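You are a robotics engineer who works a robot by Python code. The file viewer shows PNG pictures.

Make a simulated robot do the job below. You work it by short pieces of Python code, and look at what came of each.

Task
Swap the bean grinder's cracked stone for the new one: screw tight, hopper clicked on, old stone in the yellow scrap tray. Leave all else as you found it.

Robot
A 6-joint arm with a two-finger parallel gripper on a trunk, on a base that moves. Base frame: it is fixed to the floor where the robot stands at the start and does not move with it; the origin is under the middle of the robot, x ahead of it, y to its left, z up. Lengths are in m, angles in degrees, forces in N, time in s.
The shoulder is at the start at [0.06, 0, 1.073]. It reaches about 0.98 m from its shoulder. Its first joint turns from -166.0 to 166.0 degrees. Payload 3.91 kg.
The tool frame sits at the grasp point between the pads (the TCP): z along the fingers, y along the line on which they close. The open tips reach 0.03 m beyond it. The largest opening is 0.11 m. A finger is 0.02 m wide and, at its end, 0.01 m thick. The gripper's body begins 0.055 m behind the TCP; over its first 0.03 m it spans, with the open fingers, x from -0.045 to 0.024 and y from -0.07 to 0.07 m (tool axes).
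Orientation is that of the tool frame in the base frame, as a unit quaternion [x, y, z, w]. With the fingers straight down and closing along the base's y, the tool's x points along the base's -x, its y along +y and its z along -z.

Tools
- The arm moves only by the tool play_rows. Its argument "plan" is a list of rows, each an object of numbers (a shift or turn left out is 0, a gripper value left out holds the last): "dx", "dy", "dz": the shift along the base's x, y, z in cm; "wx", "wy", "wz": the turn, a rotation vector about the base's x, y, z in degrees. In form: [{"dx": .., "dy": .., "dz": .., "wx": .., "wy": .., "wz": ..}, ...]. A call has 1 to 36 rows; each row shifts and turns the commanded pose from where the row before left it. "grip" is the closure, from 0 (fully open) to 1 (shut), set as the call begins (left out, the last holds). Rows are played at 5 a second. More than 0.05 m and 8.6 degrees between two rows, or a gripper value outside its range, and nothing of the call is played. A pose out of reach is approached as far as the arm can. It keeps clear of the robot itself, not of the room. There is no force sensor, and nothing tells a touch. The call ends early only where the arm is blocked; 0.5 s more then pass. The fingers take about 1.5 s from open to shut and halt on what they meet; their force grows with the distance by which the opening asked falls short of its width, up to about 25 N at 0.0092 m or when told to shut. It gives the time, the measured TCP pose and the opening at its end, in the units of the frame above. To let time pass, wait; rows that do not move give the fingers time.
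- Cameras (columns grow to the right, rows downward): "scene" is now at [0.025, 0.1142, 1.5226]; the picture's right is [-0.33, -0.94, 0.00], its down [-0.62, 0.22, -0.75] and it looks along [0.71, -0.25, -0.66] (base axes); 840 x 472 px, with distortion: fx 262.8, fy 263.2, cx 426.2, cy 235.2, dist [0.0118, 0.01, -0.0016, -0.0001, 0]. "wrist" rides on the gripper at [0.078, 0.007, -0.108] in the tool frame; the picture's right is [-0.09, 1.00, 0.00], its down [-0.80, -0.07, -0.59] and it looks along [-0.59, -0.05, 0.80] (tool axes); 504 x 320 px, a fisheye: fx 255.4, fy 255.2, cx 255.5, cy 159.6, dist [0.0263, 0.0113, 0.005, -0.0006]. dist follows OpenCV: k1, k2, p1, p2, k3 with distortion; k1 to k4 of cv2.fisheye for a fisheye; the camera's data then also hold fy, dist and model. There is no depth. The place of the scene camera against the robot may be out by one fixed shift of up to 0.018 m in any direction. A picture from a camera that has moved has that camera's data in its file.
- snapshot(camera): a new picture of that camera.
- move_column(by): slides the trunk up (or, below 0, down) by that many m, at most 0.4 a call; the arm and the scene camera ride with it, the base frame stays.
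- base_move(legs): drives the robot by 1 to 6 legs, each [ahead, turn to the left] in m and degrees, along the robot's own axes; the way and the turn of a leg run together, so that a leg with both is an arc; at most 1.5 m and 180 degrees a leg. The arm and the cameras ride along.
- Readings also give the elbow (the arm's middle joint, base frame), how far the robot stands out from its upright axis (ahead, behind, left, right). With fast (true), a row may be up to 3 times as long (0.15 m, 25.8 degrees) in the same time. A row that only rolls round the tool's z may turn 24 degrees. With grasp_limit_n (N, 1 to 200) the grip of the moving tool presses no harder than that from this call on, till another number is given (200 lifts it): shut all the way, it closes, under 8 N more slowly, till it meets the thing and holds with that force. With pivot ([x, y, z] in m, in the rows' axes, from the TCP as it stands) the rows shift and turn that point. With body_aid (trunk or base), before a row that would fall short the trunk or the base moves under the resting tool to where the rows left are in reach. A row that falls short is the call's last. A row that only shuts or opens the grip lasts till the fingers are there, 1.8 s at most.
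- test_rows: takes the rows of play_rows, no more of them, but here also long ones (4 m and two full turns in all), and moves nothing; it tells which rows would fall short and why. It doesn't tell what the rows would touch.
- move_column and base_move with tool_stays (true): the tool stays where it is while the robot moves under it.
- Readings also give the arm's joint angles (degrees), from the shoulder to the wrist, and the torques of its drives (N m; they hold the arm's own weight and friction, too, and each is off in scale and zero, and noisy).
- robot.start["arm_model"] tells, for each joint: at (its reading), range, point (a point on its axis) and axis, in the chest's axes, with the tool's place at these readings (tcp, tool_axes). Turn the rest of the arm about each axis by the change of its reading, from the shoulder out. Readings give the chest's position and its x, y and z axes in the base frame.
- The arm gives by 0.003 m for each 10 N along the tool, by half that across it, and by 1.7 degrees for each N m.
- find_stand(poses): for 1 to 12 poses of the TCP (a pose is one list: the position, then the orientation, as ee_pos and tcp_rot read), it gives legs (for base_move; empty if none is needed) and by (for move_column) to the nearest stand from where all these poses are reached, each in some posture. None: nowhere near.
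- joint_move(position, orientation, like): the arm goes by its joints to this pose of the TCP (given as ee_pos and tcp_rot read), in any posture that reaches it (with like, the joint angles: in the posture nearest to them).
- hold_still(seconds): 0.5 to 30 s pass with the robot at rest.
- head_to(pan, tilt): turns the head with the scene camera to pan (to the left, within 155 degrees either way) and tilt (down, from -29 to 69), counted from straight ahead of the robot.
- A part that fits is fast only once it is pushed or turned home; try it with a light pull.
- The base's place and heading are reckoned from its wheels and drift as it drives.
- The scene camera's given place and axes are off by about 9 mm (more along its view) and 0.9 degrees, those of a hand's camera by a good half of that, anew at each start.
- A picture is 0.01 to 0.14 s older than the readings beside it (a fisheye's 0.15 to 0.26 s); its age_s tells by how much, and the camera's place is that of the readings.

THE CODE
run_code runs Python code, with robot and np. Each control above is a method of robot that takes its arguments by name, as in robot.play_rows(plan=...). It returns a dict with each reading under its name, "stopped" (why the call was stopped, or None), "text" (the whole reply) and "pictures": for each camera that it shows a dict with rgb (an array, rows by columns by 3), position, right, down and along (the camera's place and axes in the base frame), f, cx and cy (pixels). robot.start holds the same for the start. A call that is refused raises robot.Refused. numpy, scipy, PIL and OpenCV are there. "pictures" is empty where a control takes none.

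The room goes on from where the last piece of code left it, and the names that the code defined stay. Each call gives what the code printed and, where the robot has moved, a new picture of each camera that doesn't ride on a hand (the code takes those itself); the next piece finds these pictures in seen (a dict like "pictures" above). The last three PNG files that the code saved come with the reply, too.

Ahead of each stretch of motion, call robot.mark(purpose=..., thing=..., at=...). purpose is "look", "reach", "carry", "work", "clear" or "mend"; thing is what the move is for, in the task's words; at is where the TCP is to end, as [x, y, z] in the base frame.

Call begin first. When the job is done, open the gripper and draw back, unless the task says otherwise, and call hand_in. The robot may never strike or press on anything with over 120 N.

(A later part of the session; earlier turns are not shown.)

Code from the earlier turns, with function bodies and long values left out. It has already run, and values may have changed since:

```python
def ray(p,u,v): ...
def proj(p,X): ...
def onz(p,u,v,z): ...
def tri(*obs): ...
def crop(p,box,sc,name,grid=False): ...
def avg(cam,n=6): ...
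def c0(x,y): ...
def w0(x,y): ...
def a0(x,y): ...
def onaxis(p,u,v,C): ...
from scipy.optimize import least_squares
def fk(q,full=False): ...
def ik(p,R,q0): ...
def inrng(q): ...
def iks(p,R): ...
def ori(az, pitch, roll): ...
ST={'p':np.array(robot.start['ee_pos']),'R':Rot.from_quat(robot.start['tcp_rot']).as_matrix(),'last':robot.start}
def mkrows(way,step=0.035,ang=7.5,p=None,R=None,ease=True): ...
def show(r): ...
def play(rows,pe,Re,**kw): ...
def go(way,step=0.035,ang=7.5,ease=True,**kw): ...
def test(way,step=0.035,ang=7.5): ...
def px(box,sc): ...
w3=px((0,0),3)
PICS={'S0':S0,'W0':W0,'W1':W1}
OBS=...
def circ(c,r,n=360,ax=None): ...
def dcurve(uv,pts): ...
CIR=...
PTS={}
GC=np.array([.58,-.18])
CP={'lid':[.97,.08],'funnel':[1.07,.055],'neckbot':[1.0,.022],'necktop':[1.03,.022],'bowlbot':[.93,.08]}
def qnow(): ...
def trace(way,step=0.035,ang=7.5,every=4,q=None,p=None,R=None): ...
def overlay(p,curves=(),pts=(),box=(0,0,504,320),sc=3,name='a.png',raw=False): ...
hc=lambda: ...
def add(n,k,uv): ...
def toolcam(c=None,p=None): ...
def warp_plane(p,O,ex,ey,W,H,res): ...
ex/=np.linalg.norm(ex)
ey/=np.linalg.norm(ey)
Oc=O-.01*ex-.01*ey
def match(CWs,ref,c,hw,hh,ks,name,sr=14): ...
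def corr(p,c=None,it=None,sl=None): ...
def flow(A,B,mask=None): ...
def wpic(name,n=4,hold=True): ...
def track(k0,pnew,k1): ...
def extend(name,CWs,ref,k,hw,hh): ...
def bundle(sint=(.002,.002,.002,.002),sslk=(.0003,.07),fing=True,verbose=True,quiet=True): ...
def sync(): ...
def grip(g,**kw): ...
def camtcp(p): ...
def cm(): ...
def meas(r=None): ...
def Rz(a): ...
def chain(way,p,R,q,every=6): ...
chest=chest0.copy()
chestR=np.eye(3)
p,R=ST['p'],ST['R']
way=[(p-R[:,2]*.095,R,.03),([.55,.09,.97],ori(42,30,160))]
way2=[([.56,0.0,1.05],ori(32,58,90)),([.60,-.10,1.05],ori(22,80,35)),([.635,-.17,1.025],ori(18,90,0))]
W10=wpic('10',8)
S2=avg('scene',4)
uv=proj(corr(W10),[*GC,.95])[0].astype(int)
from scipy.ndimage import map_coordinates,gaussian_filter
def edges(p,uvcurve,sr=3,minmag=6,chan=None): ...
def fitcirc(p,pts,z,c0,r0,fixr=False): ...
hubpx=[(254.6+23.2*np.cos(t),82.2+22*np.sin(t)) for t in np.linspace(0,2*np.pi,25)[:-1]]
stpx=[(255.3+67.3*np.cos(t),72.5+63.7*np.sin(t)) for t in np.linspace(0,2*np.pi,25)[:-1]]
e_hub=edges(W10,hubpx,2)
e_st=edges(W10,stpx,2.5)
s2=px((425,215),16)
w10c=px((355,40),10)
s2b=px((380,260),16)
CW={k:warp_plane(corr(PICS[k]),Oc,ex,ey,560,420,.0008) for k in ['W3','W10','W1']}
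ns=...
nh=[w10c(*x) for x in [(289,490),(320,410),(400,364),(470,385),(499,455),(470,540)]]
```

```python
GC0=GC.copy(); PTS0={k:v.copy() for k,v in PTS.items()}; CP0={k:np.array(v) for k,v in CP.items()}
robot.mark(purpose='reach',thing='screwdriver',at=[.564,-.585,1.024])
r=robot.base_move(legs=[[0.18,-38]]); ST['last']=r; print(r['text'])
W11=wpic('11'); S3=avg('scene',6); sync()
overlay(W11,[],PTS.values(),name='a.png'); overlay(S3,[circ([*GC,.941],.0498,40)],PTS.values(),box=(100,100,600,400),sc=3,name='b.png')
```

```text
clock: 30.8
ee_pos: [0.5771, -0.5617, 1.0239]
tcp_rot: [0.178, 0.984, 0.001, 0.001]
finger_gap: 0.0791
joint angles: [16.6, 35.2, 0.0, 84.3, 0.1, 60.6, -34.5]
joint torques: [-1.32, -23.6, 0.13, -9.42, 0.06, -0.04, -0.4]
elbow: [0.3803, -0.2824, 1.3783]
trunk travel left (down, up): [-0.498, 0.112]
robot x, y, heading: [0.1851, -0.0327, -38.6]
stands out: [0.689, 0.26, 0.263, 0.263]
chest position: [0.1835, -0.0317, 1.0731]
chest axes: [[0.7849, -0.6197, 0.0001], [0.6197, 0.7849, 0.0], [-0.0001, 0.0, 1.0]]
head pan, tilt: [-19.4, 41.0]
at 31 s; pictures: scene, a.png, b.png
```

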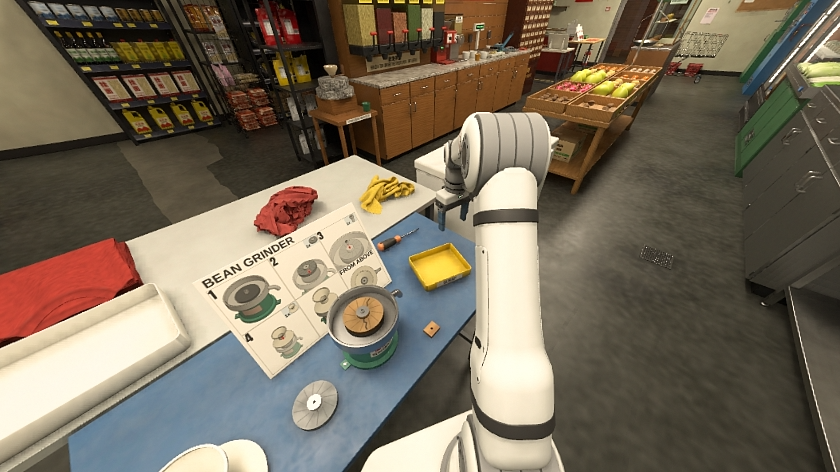

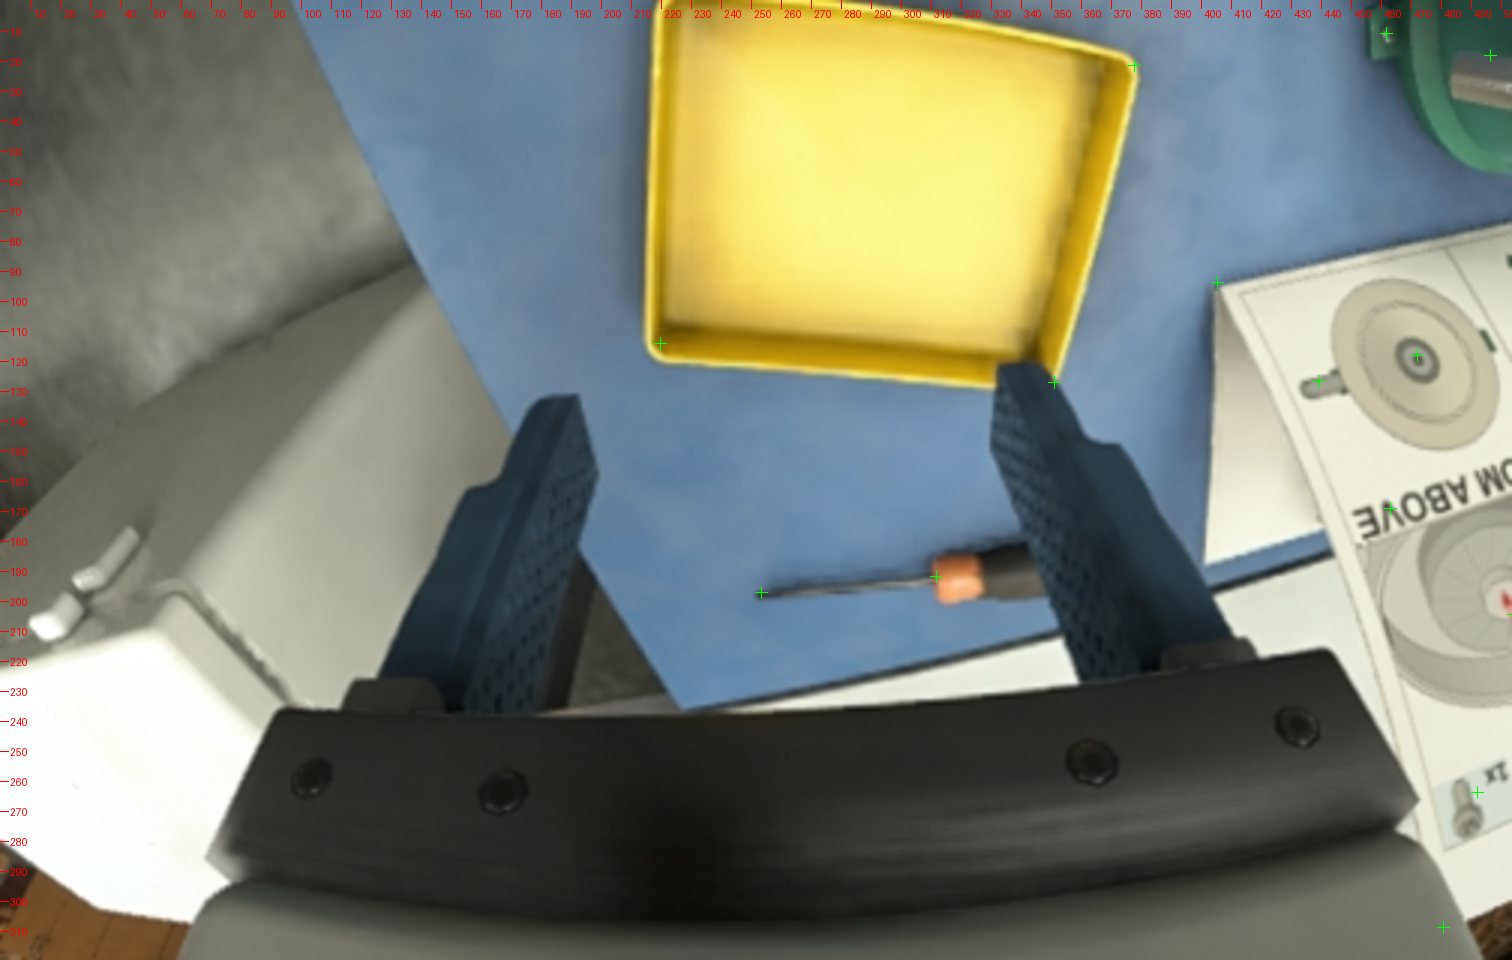

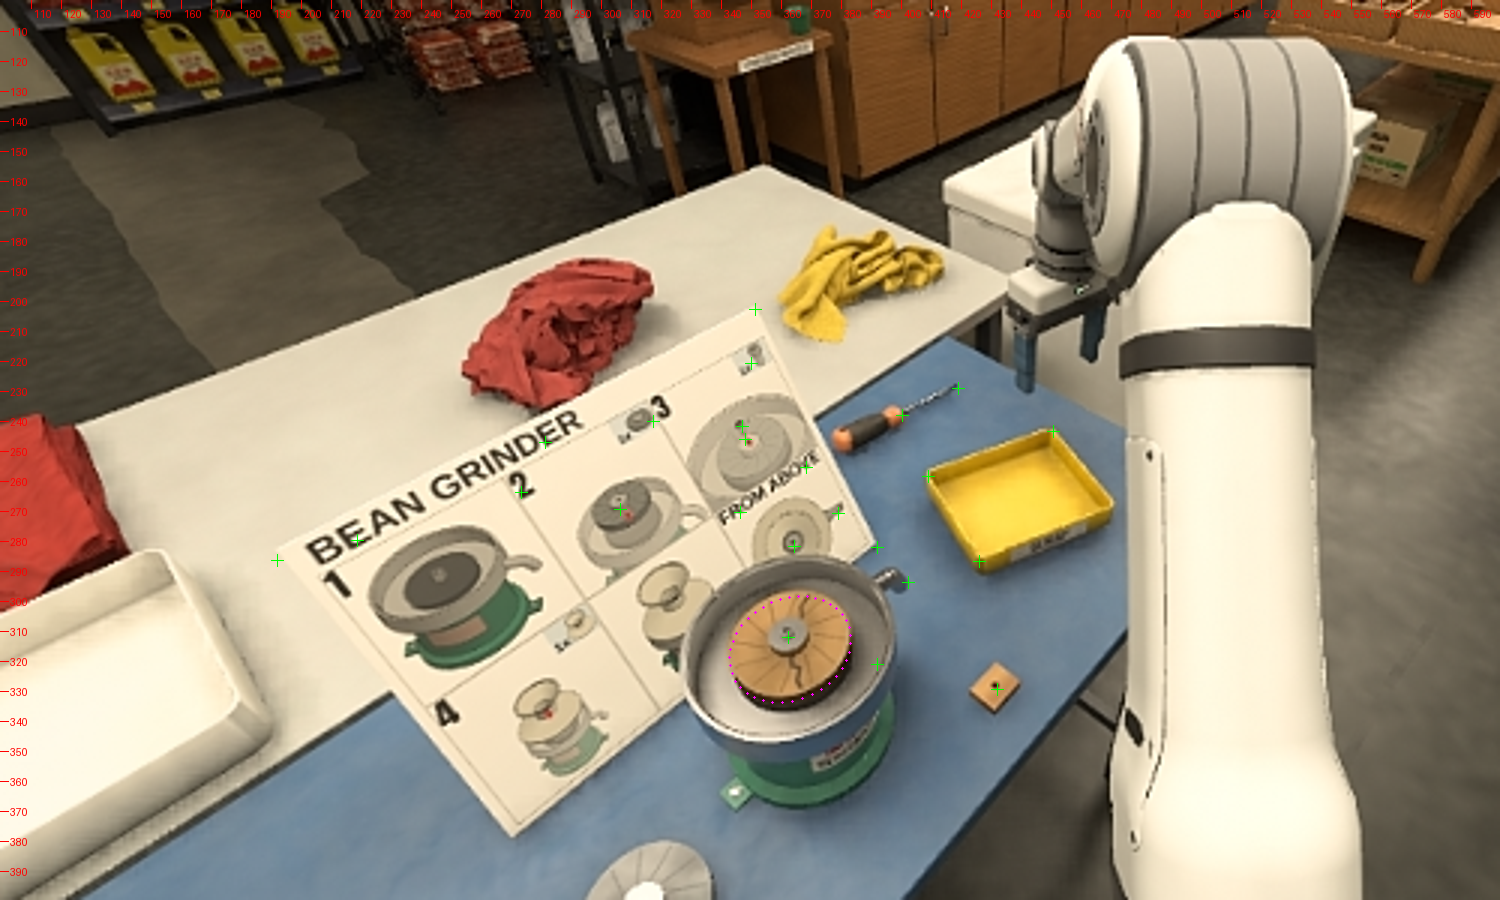

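```python
def setchest():
    global chest,chestR
    chest=np.array(ST['last']['chest position']);chestR=np.array(ST['last']['chest axes']).T
setchest(); print(fk(qnow())[0],cm()[0])
RD=ori(74.2,90,0)
way=[([.74,-.545,.985],ori(45,90,0)),([.823,-.527,.885],RD)]
trace(way,step=.04,ang=8.3)
robot.mark(purpose='reach',thing='screwdriver',at=[.823,-.527,.83])
go(way,step=.04,ang=8.3,grip=0.48)
W12=wpic('12',8); show(ST['last'])
overlay(W12,[],[PTS['dneck'],PTS['dtip'],[.8405,-.4694,.815]],name='a.png')
```

```text
[ 0.577  -0.5602  1.0258] [ 0.5778 -0.5592  1.0232]
0 [ 0.588 -0.558  1.021] [ 16.  36.  84.   0.  60. -38.] True 0.0 cam [ 0.513 -0.537  1.129]
4 [ 0.666 -0.551  1.002] [ 10.  43.  73.   0.  63. -63.] True 0.0 cam [ 0.59  -0.572  1.11 ]
8 [ 0.745 -0.544  0.979] [  5.  53.  58.  -0.  68. -89.] True 0.0 cam [ 0.691 -0.601  1.087]
12 [ 0.823 -0.527  0.885] [  -1.   70.   40.   -0.   70. -112.] True 0.0 cam [ 0.802 -0.602  0.993]
t 34.4 stop None pos [ 0.8255 -0.5279  0.8848] err mm [ 2.5 -0.9 -0.2] rot err [-0.04  0.26 -0.33] gap 0.0571 
   q [-0.4, 69.5, 0.0, 39.9, -0.2, 70.7, -111.6] tau [-0.99, -31.54, 0.06, -10.01, 0.15, -0.07, -0.31]
t 34.9 stop None pos [ 0.8242 -0.5282  0.8842] err mm [ 1.2 -1.2 -0.8] rot err [-0.09  0.3   0.28] gap 0.0571 
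   q [-0.4, 69.7, 0.0, 39.6, -0.2, 70.8, -112.1] tau [-0.89, -30.99, -0.19, -10.13, 0.03, -0.05, -0.24]
at 35 s; pictures: scene, a.png
```

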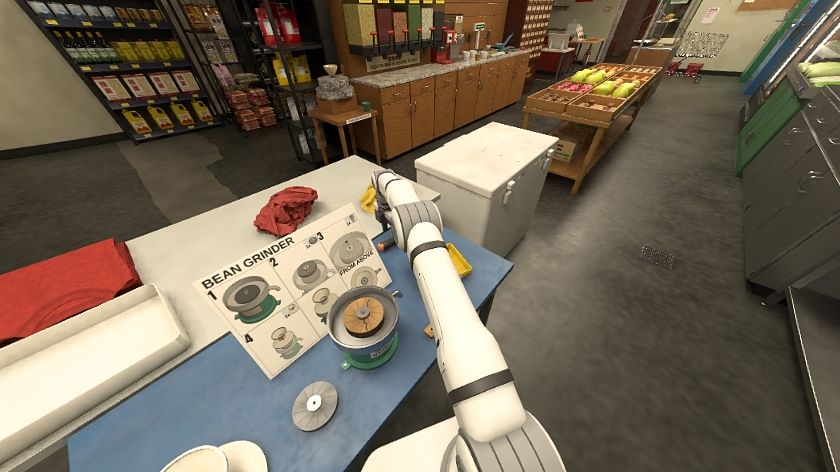

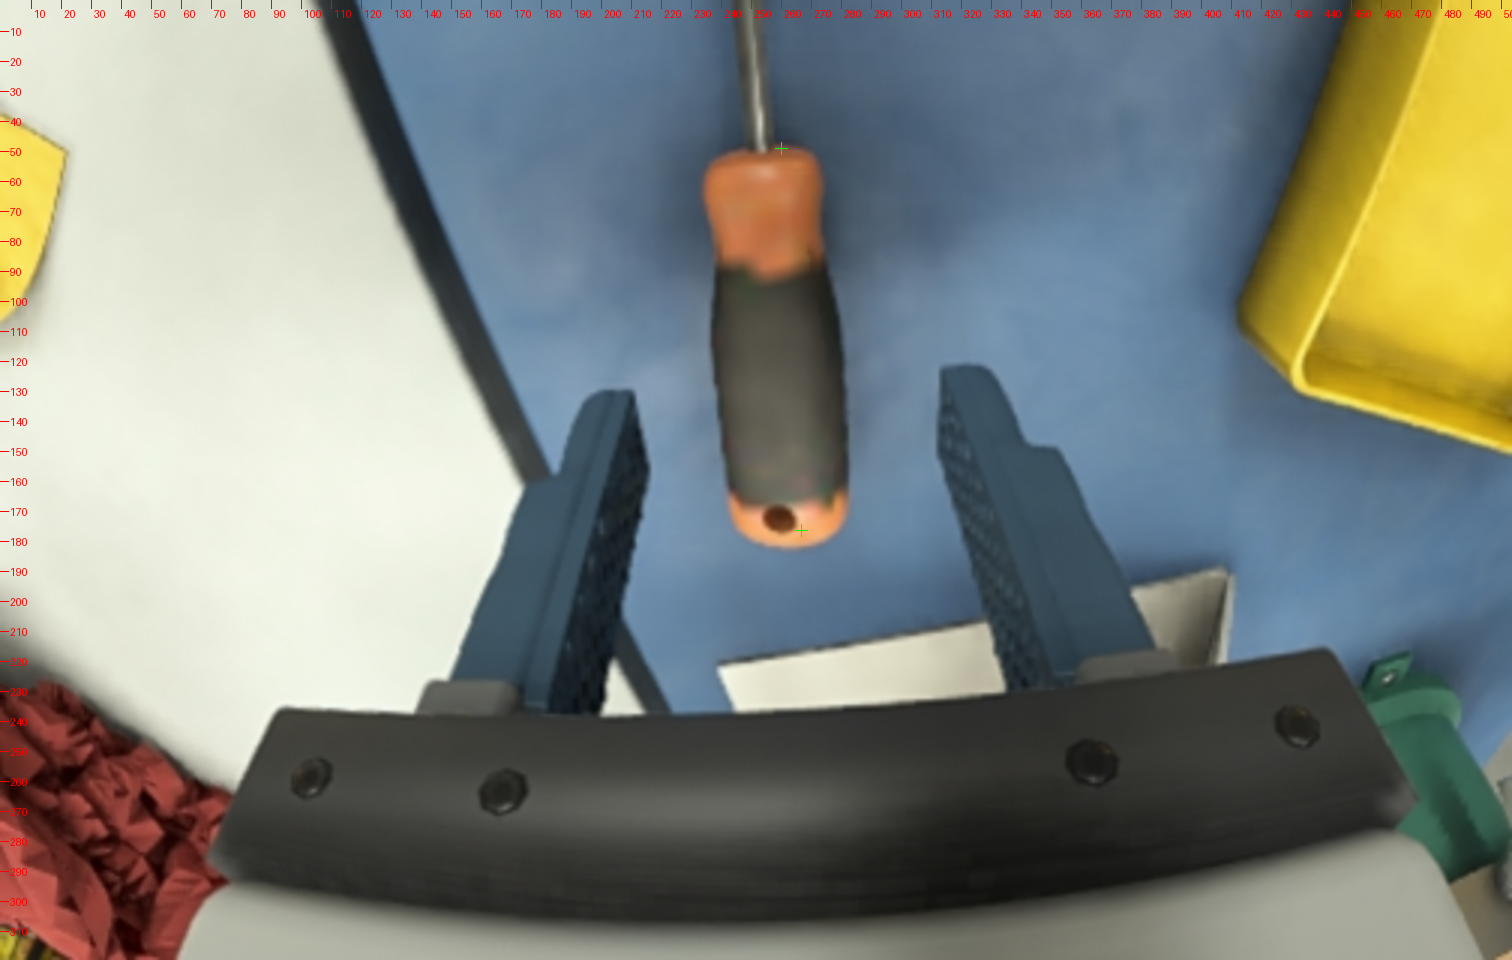

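```python
q=corr(W12)
for (l,r_) in [((736,20),(762,20)),((746,140),(772,140)),((703,195),(824,185)),((714,265),(823,255)),((711,345),(841,335)),((718,430),(848,420)),((727,500),(849,490))]:
    A=onz(q,*w3(*l),.815);B=onz(q,*w3(*r_),.815); print((A+B)/2,np.linalg.norm(A-B))
print(onz(q,*w3(789,547),.822))
print(tri((q,*w3(759,152)),(corr(W11),*w3(934,579))))
print(tri((q,*w3(1388,678)),(corr(W11),*w3(1385,37))),PTS['footR'])
print(tri((q,*w3(1229,568)),(corr(W11),*w3(1218,285))),PTS['cardBR'])
print(onz(corr(W11),*w3(755,595),.806),onz(corr(W11),*w3(755,595),.812))
crop(W11,(240,170,350,215),12,'a.png',True)
```

```text
[ 0.8059 -0.5978  0.815 ] 0.0052564935643722825
[ 0.8132 -0.573   0.815 ] 0.005519691569992911
[ 0.8163 -0.5623  0.815 ] 0.026470457661845064
[ 0.8211 -0.5465  0.815 ] 0.024824319458278978
[ 0.8266 -0.5269  0.815 ] 0.03119148003377427
[ 0.8333 -0.5038  0.815 ] 0.033340228564009186
[ 0.8398 -0.4822  0.815 ] 0.033372004870550795
[ 0.8439 -0.4703  0.822 ]
(array([ 0.8141, -0.5707,  0.8108]), [0.001, 0.001])
(array([ 0.6097, -0.2692,  0.8075]), [0.0003, 0.0003]) [ 0.6093 -0.2641  0.8024]
(array([ 0.7043, -0.382 ,  0.8018]), [0.0009, 0.0009]) [ 0.7031 -0.3818  0.8022]
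[ 0.7843 -0.67    0.806 ] [ 0.779  -0.6673  0.812 ]
at 35 s; pictures: a.png
```

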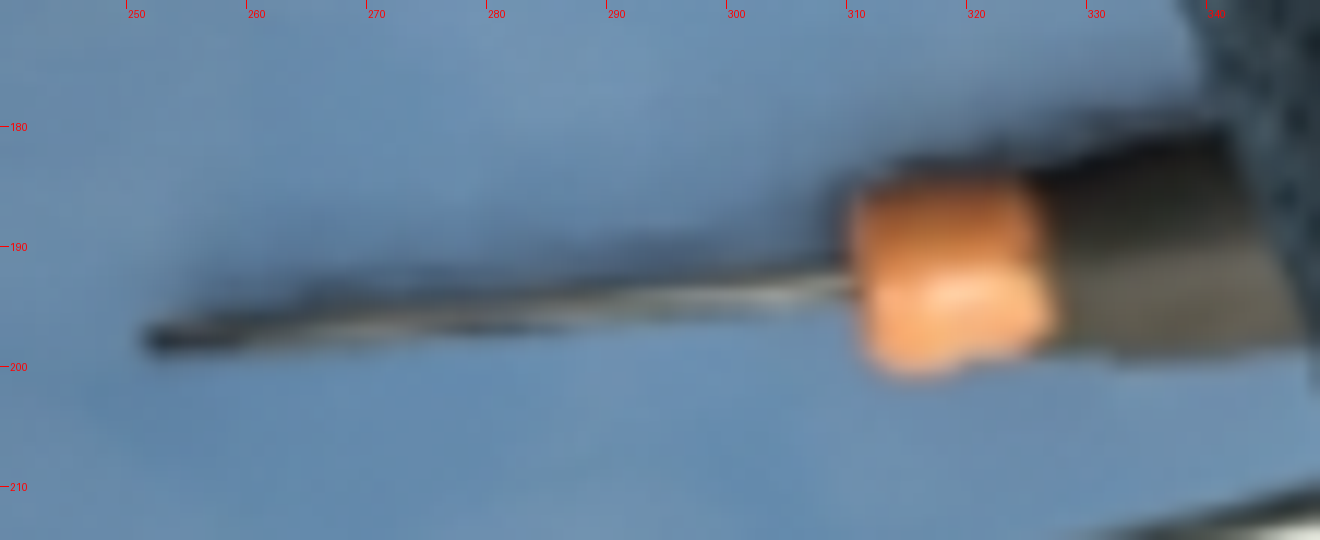

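```python
sync()
DG=np.array([.8297,-.5165,.8345]); RD=ori(73.7,90,0)
robot.mark(purpose='reach',thing='screwdriver',at=DG.tolist())
go([(DG+[0,0,.02],RD),(DG,RD,.012)],step=.02)
grip(1.0)
W13=wpic('13'); DGm=cm(); print(DGm[0]); crop(W13,(0,0,504,320),2,'a.png')
```

```text
t 37.0 stop None pos [ 0.8297 -0.5167  0.8367] err mm [ 0.  -0.2  2.2] rot err [-0.03 -0.06 -0.12] gap 0.0571 
   q [-1.3, 72.6, 0.0, 41.1, 0.1, 66.2, -110.5] tau [-0.88, -30.5, -0.08, -9.65, 0.06, -0.09, -0.38]
t 38.0 stop None pos [ 0.8298 -0.5167  0.8371] err mm [ 0.1 -0.2  2.6] rot err [-0.03  0.02 -0.15] gap 0.033 
   q [-1.3, 72.7, 0.0, 40.9, 0.0, 66.4, -110.4] tau [-1.11, -30.4, 0.42, -9.73, 0.01, -0.14, -0.37]
[ 0.8298 -0.5167  0.8371]
at 39 s; pictures: scene, a.png
```

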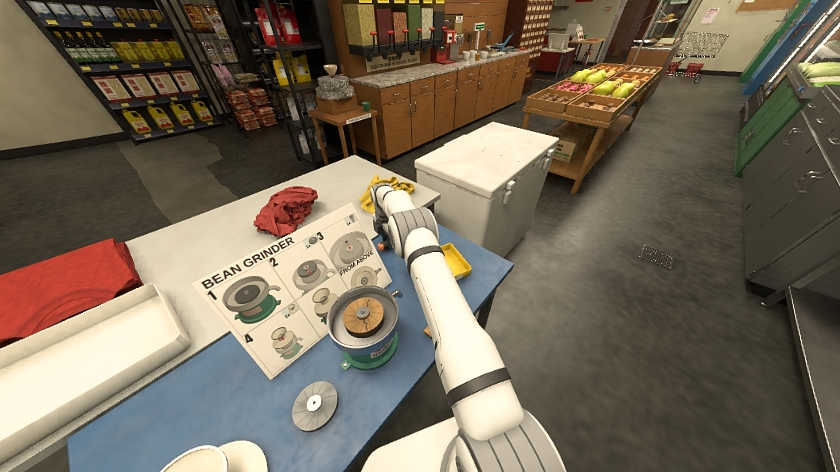

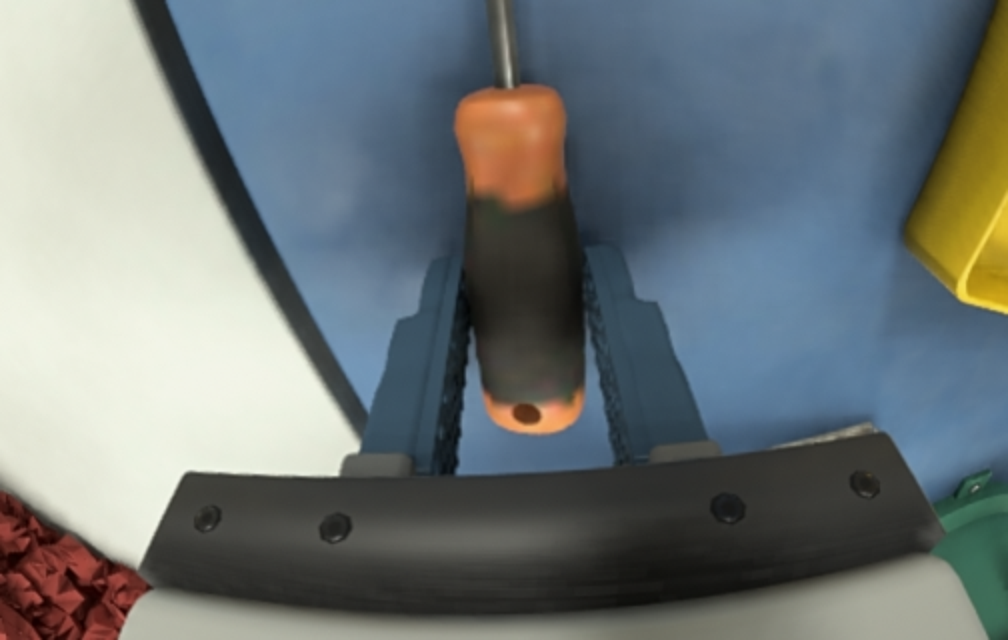

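```python
sync()
ED=np.array([.455,-.372,.837]); RE=ori(-180,90,0)
way=[(ST['p']+[-.005,0,.05],ST['R']),([.75,-.52,.93],ori(30,90,0)),([.62,-.49,.95],ori(-40,90,0)),([.51,-.455,.95],ori(-110,90,0)),([.465,-.40,.92],ori(-165,90,0)),(ED+[0,0,.05],RE),(ED+[0,0,.008],RE,.02)]
trace(way,step=.04,ang=8.4)
robot.mark(purpose='carry',thing='screwdriver',at=ED.tolist())
go(way,step=.04,ang=8.4)
W14=wpic('14'); show(ST['last'])
edge=np.array([[.468+.1395*y,y,.801] for y in np.arange(-.6,-.1,.01)])
overlay(W14,[edge],[PTS['block'],PTS['trayNL']],name='a.png')
```

```text
0 [ 0.828 -0.517  0.857] [  -1.   71.   41.   -0.   67. -110.] True 0.0 cam [ 0.806 -0.591  0.965]
4 [ 0.779 -0.519  0.913] [  1.  59.  58.  -0.  63. -86.] True 0.0 cam [ 0.726 -0.576  1.021]
8 [ 0.72  -0.513  0.935] [  4.  49.  73.  -0.  58. -56.] True 0.0 cam [ 0.644 -0.531  1.043]
12 [ 0.658 -0.499  0.944] [  7.  42.  87.  -0.  52. -26.] True 0.0 cam [ 0.585 -0.473  1.052]
16 [ 0.6   -0.484  0.95 ] [10. 35. 98. -0. 47.  4.] True 0.0 cam [ 0.553 -0.422  1.058]
20 [ 0.548 -0.467  0.95 ] [ 13.  30. 108.  -0.  42.  34.] True 0.0 cam [ 0.542 -0.389  1.058]
24 [ 0.503 -0.446  0.945] [ 16.  26. 116.  -0.  38.  65.] True 0.0 cam [ 0.54  -0.378  1.053]
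28 [ 0.476 -0.413  0.927] [ 16.  24. 124.  -0.  32.  98.] True 0.0 cam [ 0.544 -0.376  1.035]
32 [ 0.455 -0.372  0.875] [ 15.  27. 133.  -0.  20. 127.] True 0.0 cam [ 0.533 -0.372  0.983]
34 [ 0.455 -0.372  0.845] [ 15.  32. 133.  -0.  16. 127.] True 0.0 cam [ 0.533 -0.372  0.953]
t 46.0 stop None pos [ 0.4525 -0.3705  0.8458] err mm [-2.5  1.5  0.8] rot err [ 0.55 -0.04  0.08] gap 0.033 
   q [15.7, 31.2, 0.0, 132.9, 1.3, 16.4, 124.9] tau [-1.26, -17.23, -0.11, -4.61, 0.13, -0.16, -0.41]
t 46.5 stop None pos [ 0.4526 -0.3706  0.8458] err mm [-2.4  1.4  0.8] rot err [ 0.57 -0.02  0.1 ] gap 0.033 
   q [15.7, 31.1, 0.0, 132.9, 1.3, 16.4, 124.8] tau [-1.02, -17.6, -0.02, -4.98, -0.04, 0.03, -0.34]
at 46 s; pictures: scene, a.png
```

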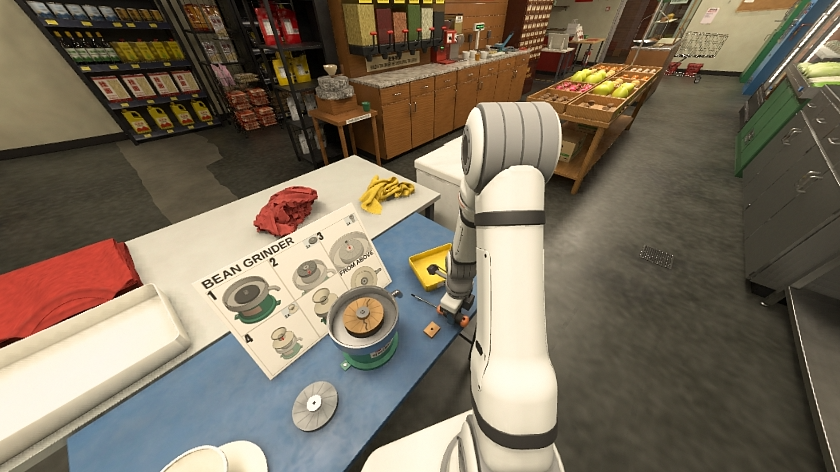

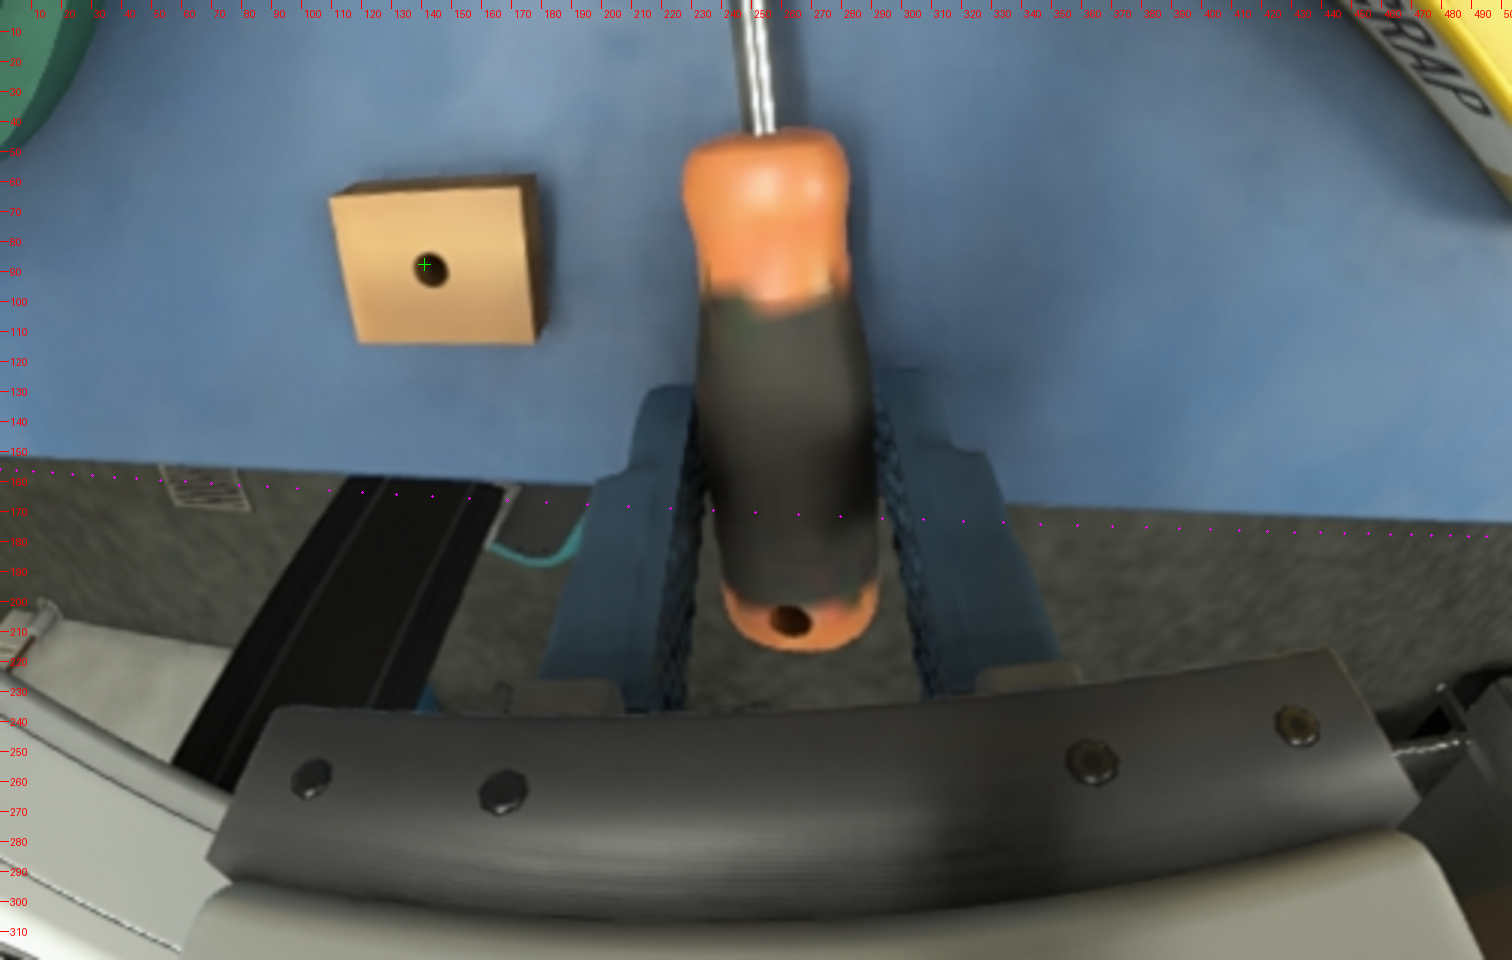

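```python
print([onz(corr(W14),*w3(*uv),.801) for uv in [(100,463),(560,485),(1060,507),(1400,519)]], onz(corr(W14),*w3(431,270),.81))
sync()
ED=np.array([.458,-.371,.8368])
go([(ED,RE)],step=.006)
EDm=cm()
grip(0.56)
W15=wpic('15'); crop(W15,(0,0,504,320),2,'a.png')
q=corr(W15)
sync()
way=[([.455,-.371,.840],ori(0,70,180)),([.45,-.371,.837],ori(0,45,180)),([.446,-.371,.828],ori(0,20,180)),([.445,-.371,.821],ori(0,3,180))]
trace(way,ang=6,every=1); test(way,ang=6)
```

```text
[array([ 0.4495, -0.1671,  0.801 ]), array([ 0.4295, -0.3148,  0.801 ]), array([ 0.4129, -0.4344,  0.801 ]), array([ 0.397 , -0.5514,  0.801 ])] [ 0.4888 -0.3044  0.81  ]
t 47.1 stop None pos [ 0.4578 -0.3714  0.837 ] err mm [-0.2 -0.4  0.2] rot err [-0.11  0.23 -0.54] gap 0.033 
   q [14.9, 32.6, 0.0, 132.4, -0.7, 15.0, 128.1] tau [-0.97, -16.52, 0.09, -4.4, 0.07, -0.18, -0.37]
t 48.0 stop None pos [ 0.4585 -0.3726  0.8365] err mm [ 0.5 -1.6 -0.3] rot err [-0.09  0.27 -0.57] gap 0.0487 
   q [14.9, 32.7, 0.0, 132.4, -0.8, 15.0, 128.1] tau [-1.29, -17.77, -0.14, -4.79, 0.07, 0.08, -0.36]
0 [ 0.458 -0.372  0.837] [ 16.  33. 133.  10.  13. 117.] True 0.0 cam [ 0.531 -0.373  0.949]
1 [ 0.457 -0.372  0.838] [ 19.  32. 135.  42.  10.  82.] True 0.0 cam [ 0.518 -0.372  0.956]
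2 [ 0.456 -0.371  0.839] [ 22.  32. 137.  75.  13.  47.] True 0.0 cam [ 0.505 -0.372  0.963]
3 [ 0.455 -0.371  0.84 ] [ 25.  32. 139.  92.  18.  26.] True 0.0 cam [ 0.491 -0.371  0.968]
4 [ 0.454 -0.371  0.839] [ 28.  34. 140. 101.  24.  14.] True 0.0 cam [ 0.477 -0.371  0.971]
5 [ 0.453 -0.371  0.839] [ 31.  35. 141. 105.  31.   7.] True 0.0 cam [ 0.462 -0.371  0.971]
6 [ 0.451 -0.371  0.838] [ 34.  37. 142. 106.  37.   2.] True 0.0 cam [ 0.448 -0.371  0.971]
7 [ 0.45  -0.371  0.837] [ 37.  40. 142. 106.  44.  -2.] True 0.0 cam [ 0.433 -0.371  0.969]
8 [ 0.449 -0.371  0.835] [ 40.  43. 141. 106.  50.  -6.] True 0.0 cam [ 0.419 -0.371  0.965]
9 [ 0.448 -0.371  0.833] [ 42.  47. 141. 104.  57.  -9.] True 0.0 cam [ 0.405 -0.371  0.959]
10 [ 0.447 -0.371  0.831] [ 45.  50. 140. 102.  63. -11.] True 0.0 cam [ 0.391 -0.371  0.952]
11 [ 0.447 -0.371  0.829] [ 46.  54. 138. 100.  68. -13.] True 0.0 cam [ 0.378 -0.371  0.944]
12 [ 0.446 -0.371  0.827] [ 48.  58. 137.  98.  74. -15.] True 0.0 cam [ 0.366 -0.371  0.934]
13 [ 0.446 -0.371  0.825] [ 49.  62. 135.  96.  80. -16.] True 0.0 cam [ 0.356 -0.371  0.923]
14 [ 0.445 -0.371  0.822] [ 50.  65. 132.  94.  85. -18.] True 0.0 cam [ 0.346 -0.371  0.911]
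15 [ 0.445 -0.371  0.821] [ 50.  67. 131.  93.  88. -18.] True 0.0 cam [ 0.341 -0.371  0.905]
16 every row is in reach
at 49 s; pictures: scene, a.png
```

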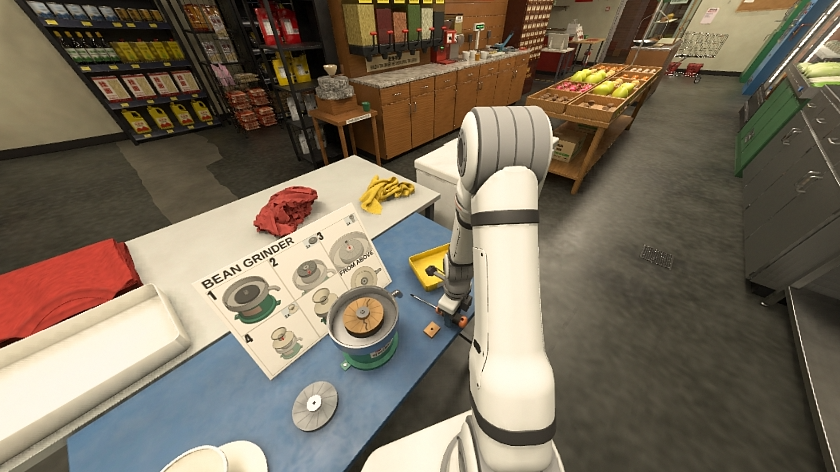

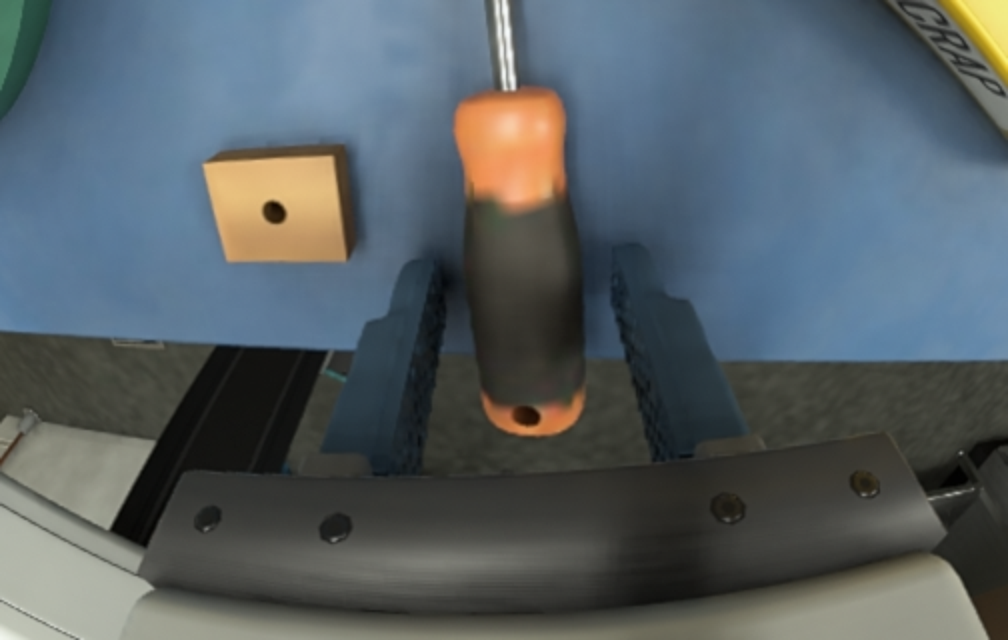

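```python
robot.mark(purpose='reach',thing='screwdriver',at=[.445,-.372,.817])
way=[([.455,-.372,.842],ori(0,70,180),.0011),([.45,-.372,.838],ori(0,45,180)),([.446,-.372,.829],ori(0,20,180)),([.445,-.372,.822],ori(0,3,180))]
go(way,ang=6.5)
W16=wpic('16',8); show(ST['last']); crop(W16,(130,0,400,250),5,'a.png',True); S4=avg('scene',4); crop(S4,(380,260,520,380),9,'b.png',True)
```

```text
t 53.1 stop None pos [ 0.4447 -0.3704  0.8209] err mm [-0.3  1.6 -1.1] rot err [-0.03 -0.11 -0.35] gap 0.0487 
   q [50.1, 67.1, 0.0, 131.4, 92.7, 88.0, -18.4] tau [-1.33, -19.39, 0.07, 0.73, -0.26, 1.14, -0.3]
t 53.6 stop None pos [ 0.4445 -0.3703  0.8209] err mm [-0.5  1.7 -1.1] rot err [-0.01 -0.11 -0.36] gap 0.0487 
   q [50.1, 67.1, 0.0, 131.4, 92.7, 88.0, -18.4] tau [-1.3, -19.92, 0.08, 0.44, -0.29, 1.09, -0.32]
at 54 s; pictures: scene, a.png, b.png
```

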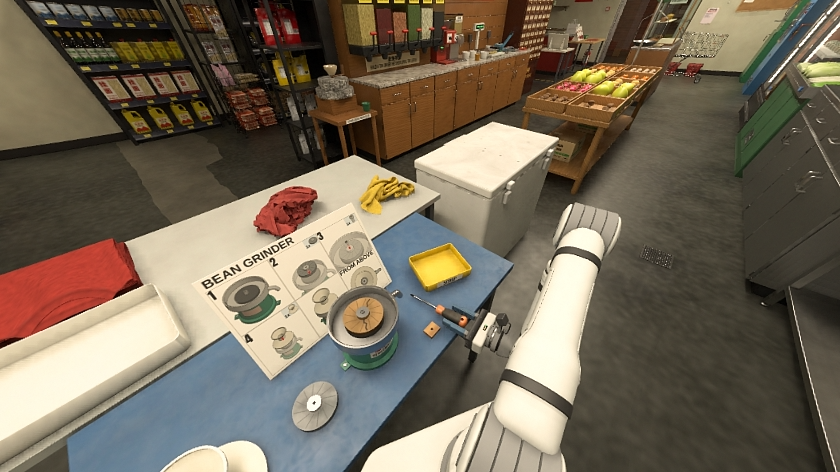

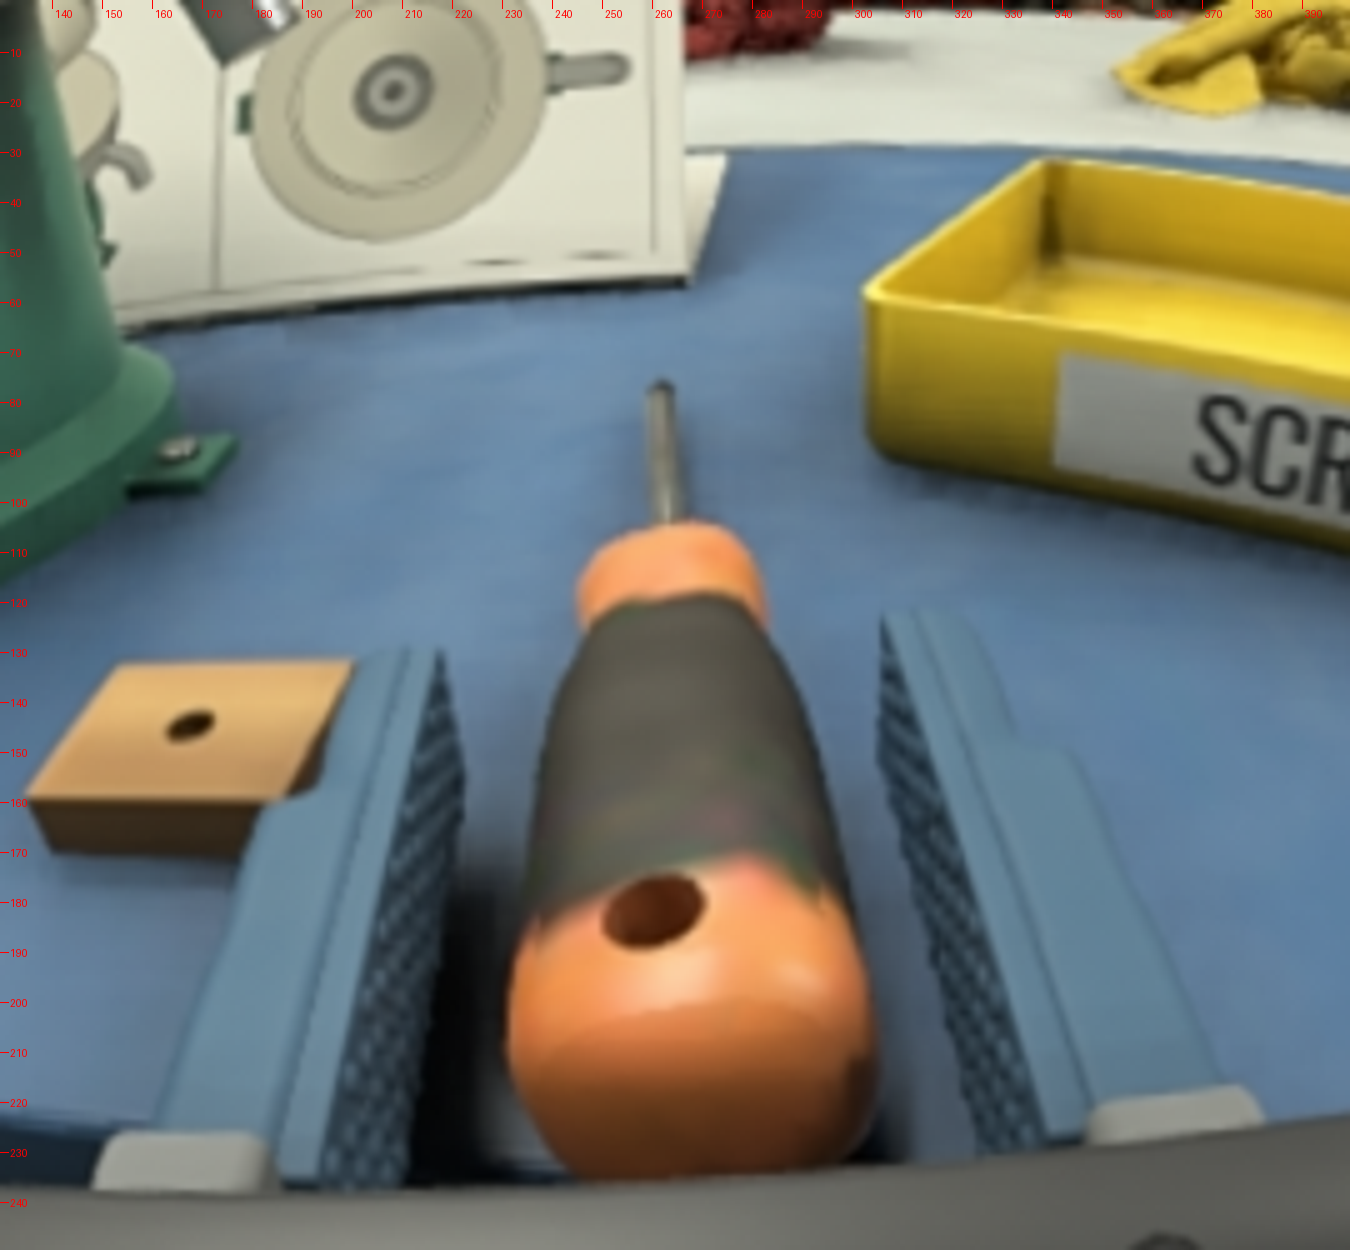

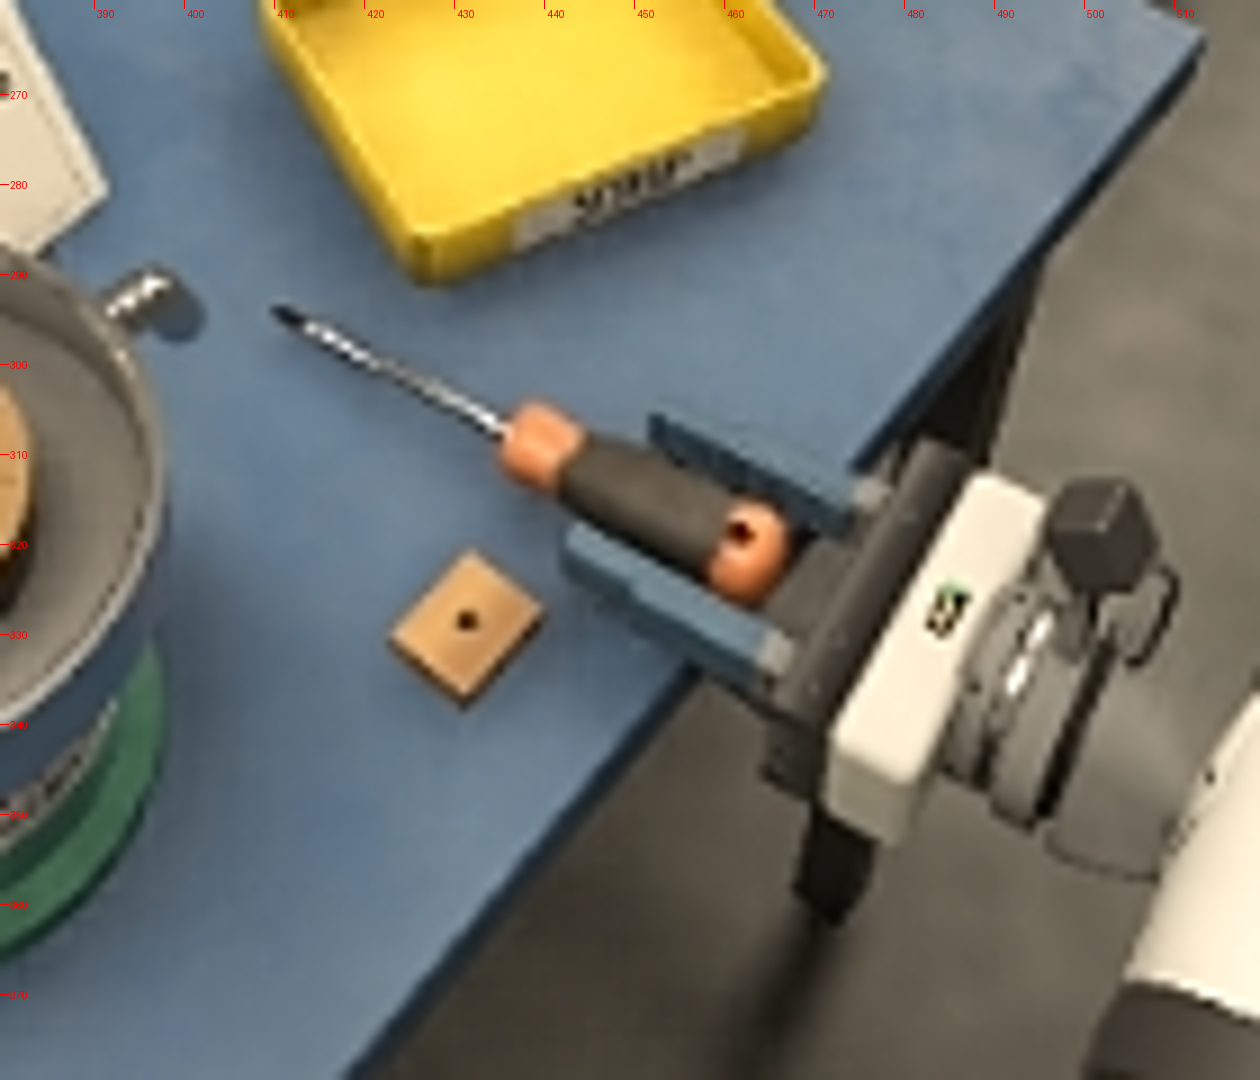

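```python
w16=px((130,0),5); s4=px((380,260),9); w2=px((0,0),2)
A,B,C=corr(W15),corr(W16),corr(S4)
print('block',tri((A,*w2(274,211)),(B,*w16(190,725))),tri((A,*w2(274,211)),(B,*w16(190,725)),(C,*s4(467,621))))
print('hole',tri((A,*w2(526,414)),(B,*w16(654,911))),tri((B,*w16(654,911)),(C,*s4(740,532))))
print('tip',tri((B,*w16(661,380)),(C,*s4(272,311))))
print('neck',tri((A,*w2(507,91)),(C,*s4(505,432))))
print('cardBR',tri((B,*w16(690,283)),(C,*s4(108,192))),tri((B,*w16(690,283)),(corr(W11),*w3(1218,285))))
print('foot',tri((B,*w16(178,447)),(corr(W11),*w3(1385,37))))
print('block corner bottom',onz(B,*w16(52,851),.8),'top',onz(B,*w16(27,795),.811),onz(A,*w2(226,262),.811))
for z in (.803,.806,.81): print(z,onz(B,*w16(661,380),z))
# silhouette of the handle: planes through each camera
def lathe(P0,P1,prof):
    d=(P1-P0)/np.linalg.norm(P1-P0);u=np.cross(d,[0,1,0]);u/=np.linalg.norm(u);v=np.cross(d,u);t=np.linspace(0,2*np.pi,40)[:,None]
    return [P0+s*d+r*(np.cos(t)*u+np.sin(t)*v) for s,r in prof]
overlay(W16,lathe(np.array([.407,-.372,.818]),np.array([.615,-.372,.806]),[(.012,.016),(.045,.0165),(.1,.013),(.205,.002)]),box=(180,50,350,250),sc=6,name='a.png')
```

```text
block (array([ 0.4903, -0.3054,  0.8104]), [0.0004, 0.0004]) (array([ 0.4918, -0.3052,  0.8106]), [0.0016, 0.0011, 0.0022])
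hole (array([ 0.4268, -0.3692,  0.8307]), [0.0003, 0.0003]) (array([ 0.4292, -0.37  ,  0.83  ]), [0.0016, 0.0016])
tip (array([ 0.6221, -0.3737,  0.8035]), [0.0003, 0.0003])
neck (array([ 0.5166, -0.3713,  0.8171]), [0.003, 0.003])
cardBR (array([ 0.709 , -0.3851,  0.8007]), [0.001, 0.001]) (array([ 0.7039, -0.3829,  0.8024]), [0.0014, 0.0014])
foot (array([ 0.6105, -0.2661,  0.8049]), [0.0011, 0.0011])
block corner bottom [ 0.4781 -0.2835  0.8   ] top [ 0.4769 -0.2846  0.811 ] [ 0.4772 -0.284   0.811 ]
0.803 [ 0.6228 -0.3735  0.803 ]
0.806 [ 0.6147 -0.3735  0.806 ]
0.81 [ 0.6039 -0.3734  0.81  ]
at 54 s; pictures: a.png
```

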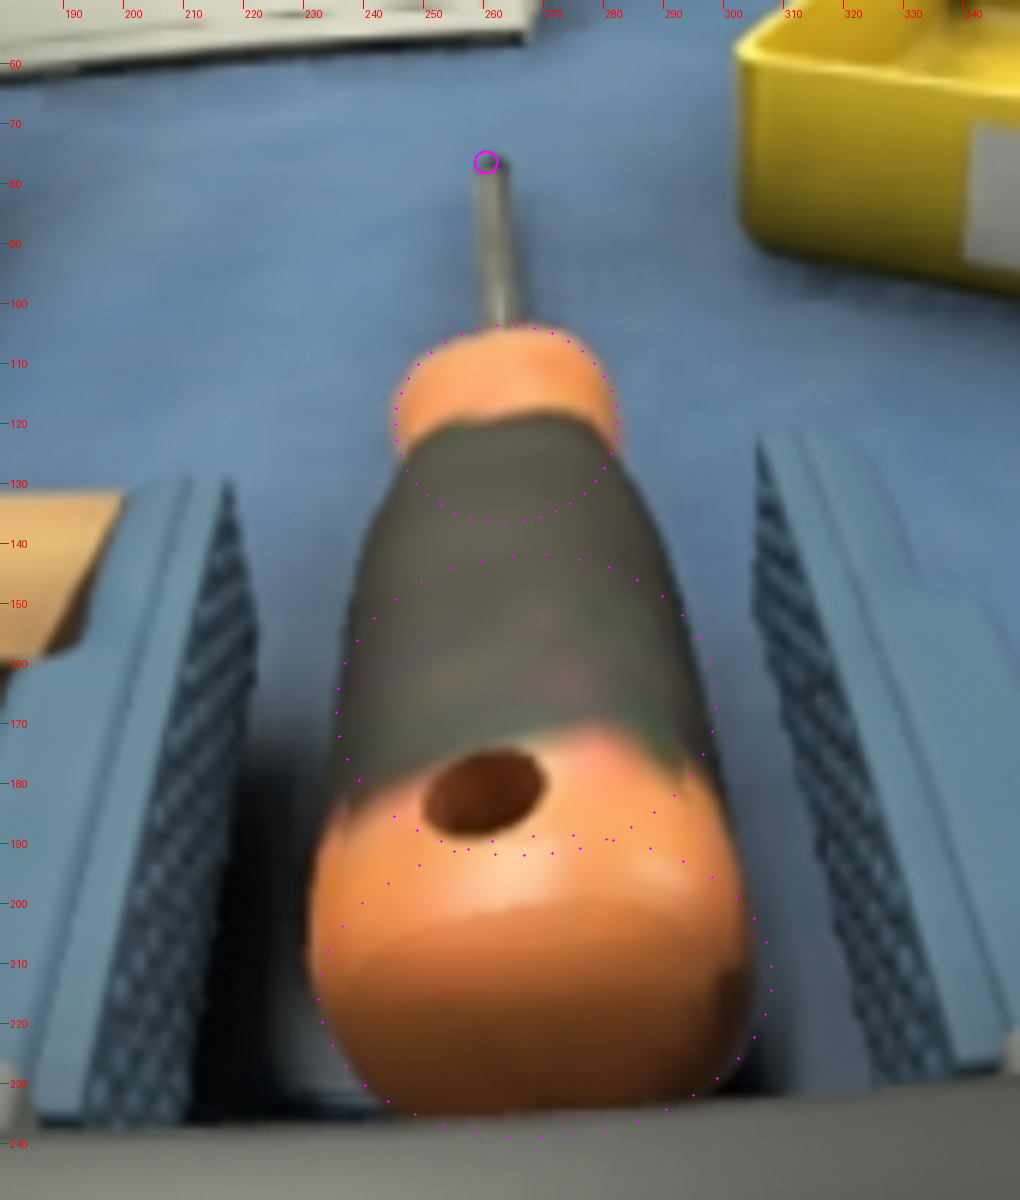

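```python
sync()
IG=np.array([.449,-.3714,.8152]); RI=ori(-.7,3.3,180)
go([(IG,RI)],step=.004)
grip(1.0)
W17=wpic('17',8); IGm=cm(); print(IGm[0],IGm[1][:,2]); crop(W17,(180,50,350,250),6,'a.png',True)
```

```text
t 54.4 stop None pos [ 0.4511 -0.3715  0.817 ] err mm [ 2.1 -0.1  1.8] rot err [-0.26 -0.07  0.41] gap 0.0487 
   q [49.1, 67.6, 0.0, 130.9, 93.8, 87.9, -18.6] tau [-1.14, -20.12, -0.18, 0.25, -0.26, 1.13, -0.32]
t 55.1 stop None pos [ 0.451  -0.3716  0.8169] err mm [ 2.  -0.2  1.7] rot err [-0.26 -0.13  0.41] gap 0.0331 
   q [49.1, 67.6, 0.0, 130.8, 93.8, 87.9, -18.6] tau [-1.15, -19.09, 0.24, 0.04, -0.29, 1.0, -0.35]
[ 0.4509 -0.3716  0.8169] [ 0.9985 -0.0051 -0.055 ]
at 56 s; pictures: scene, a.png
```

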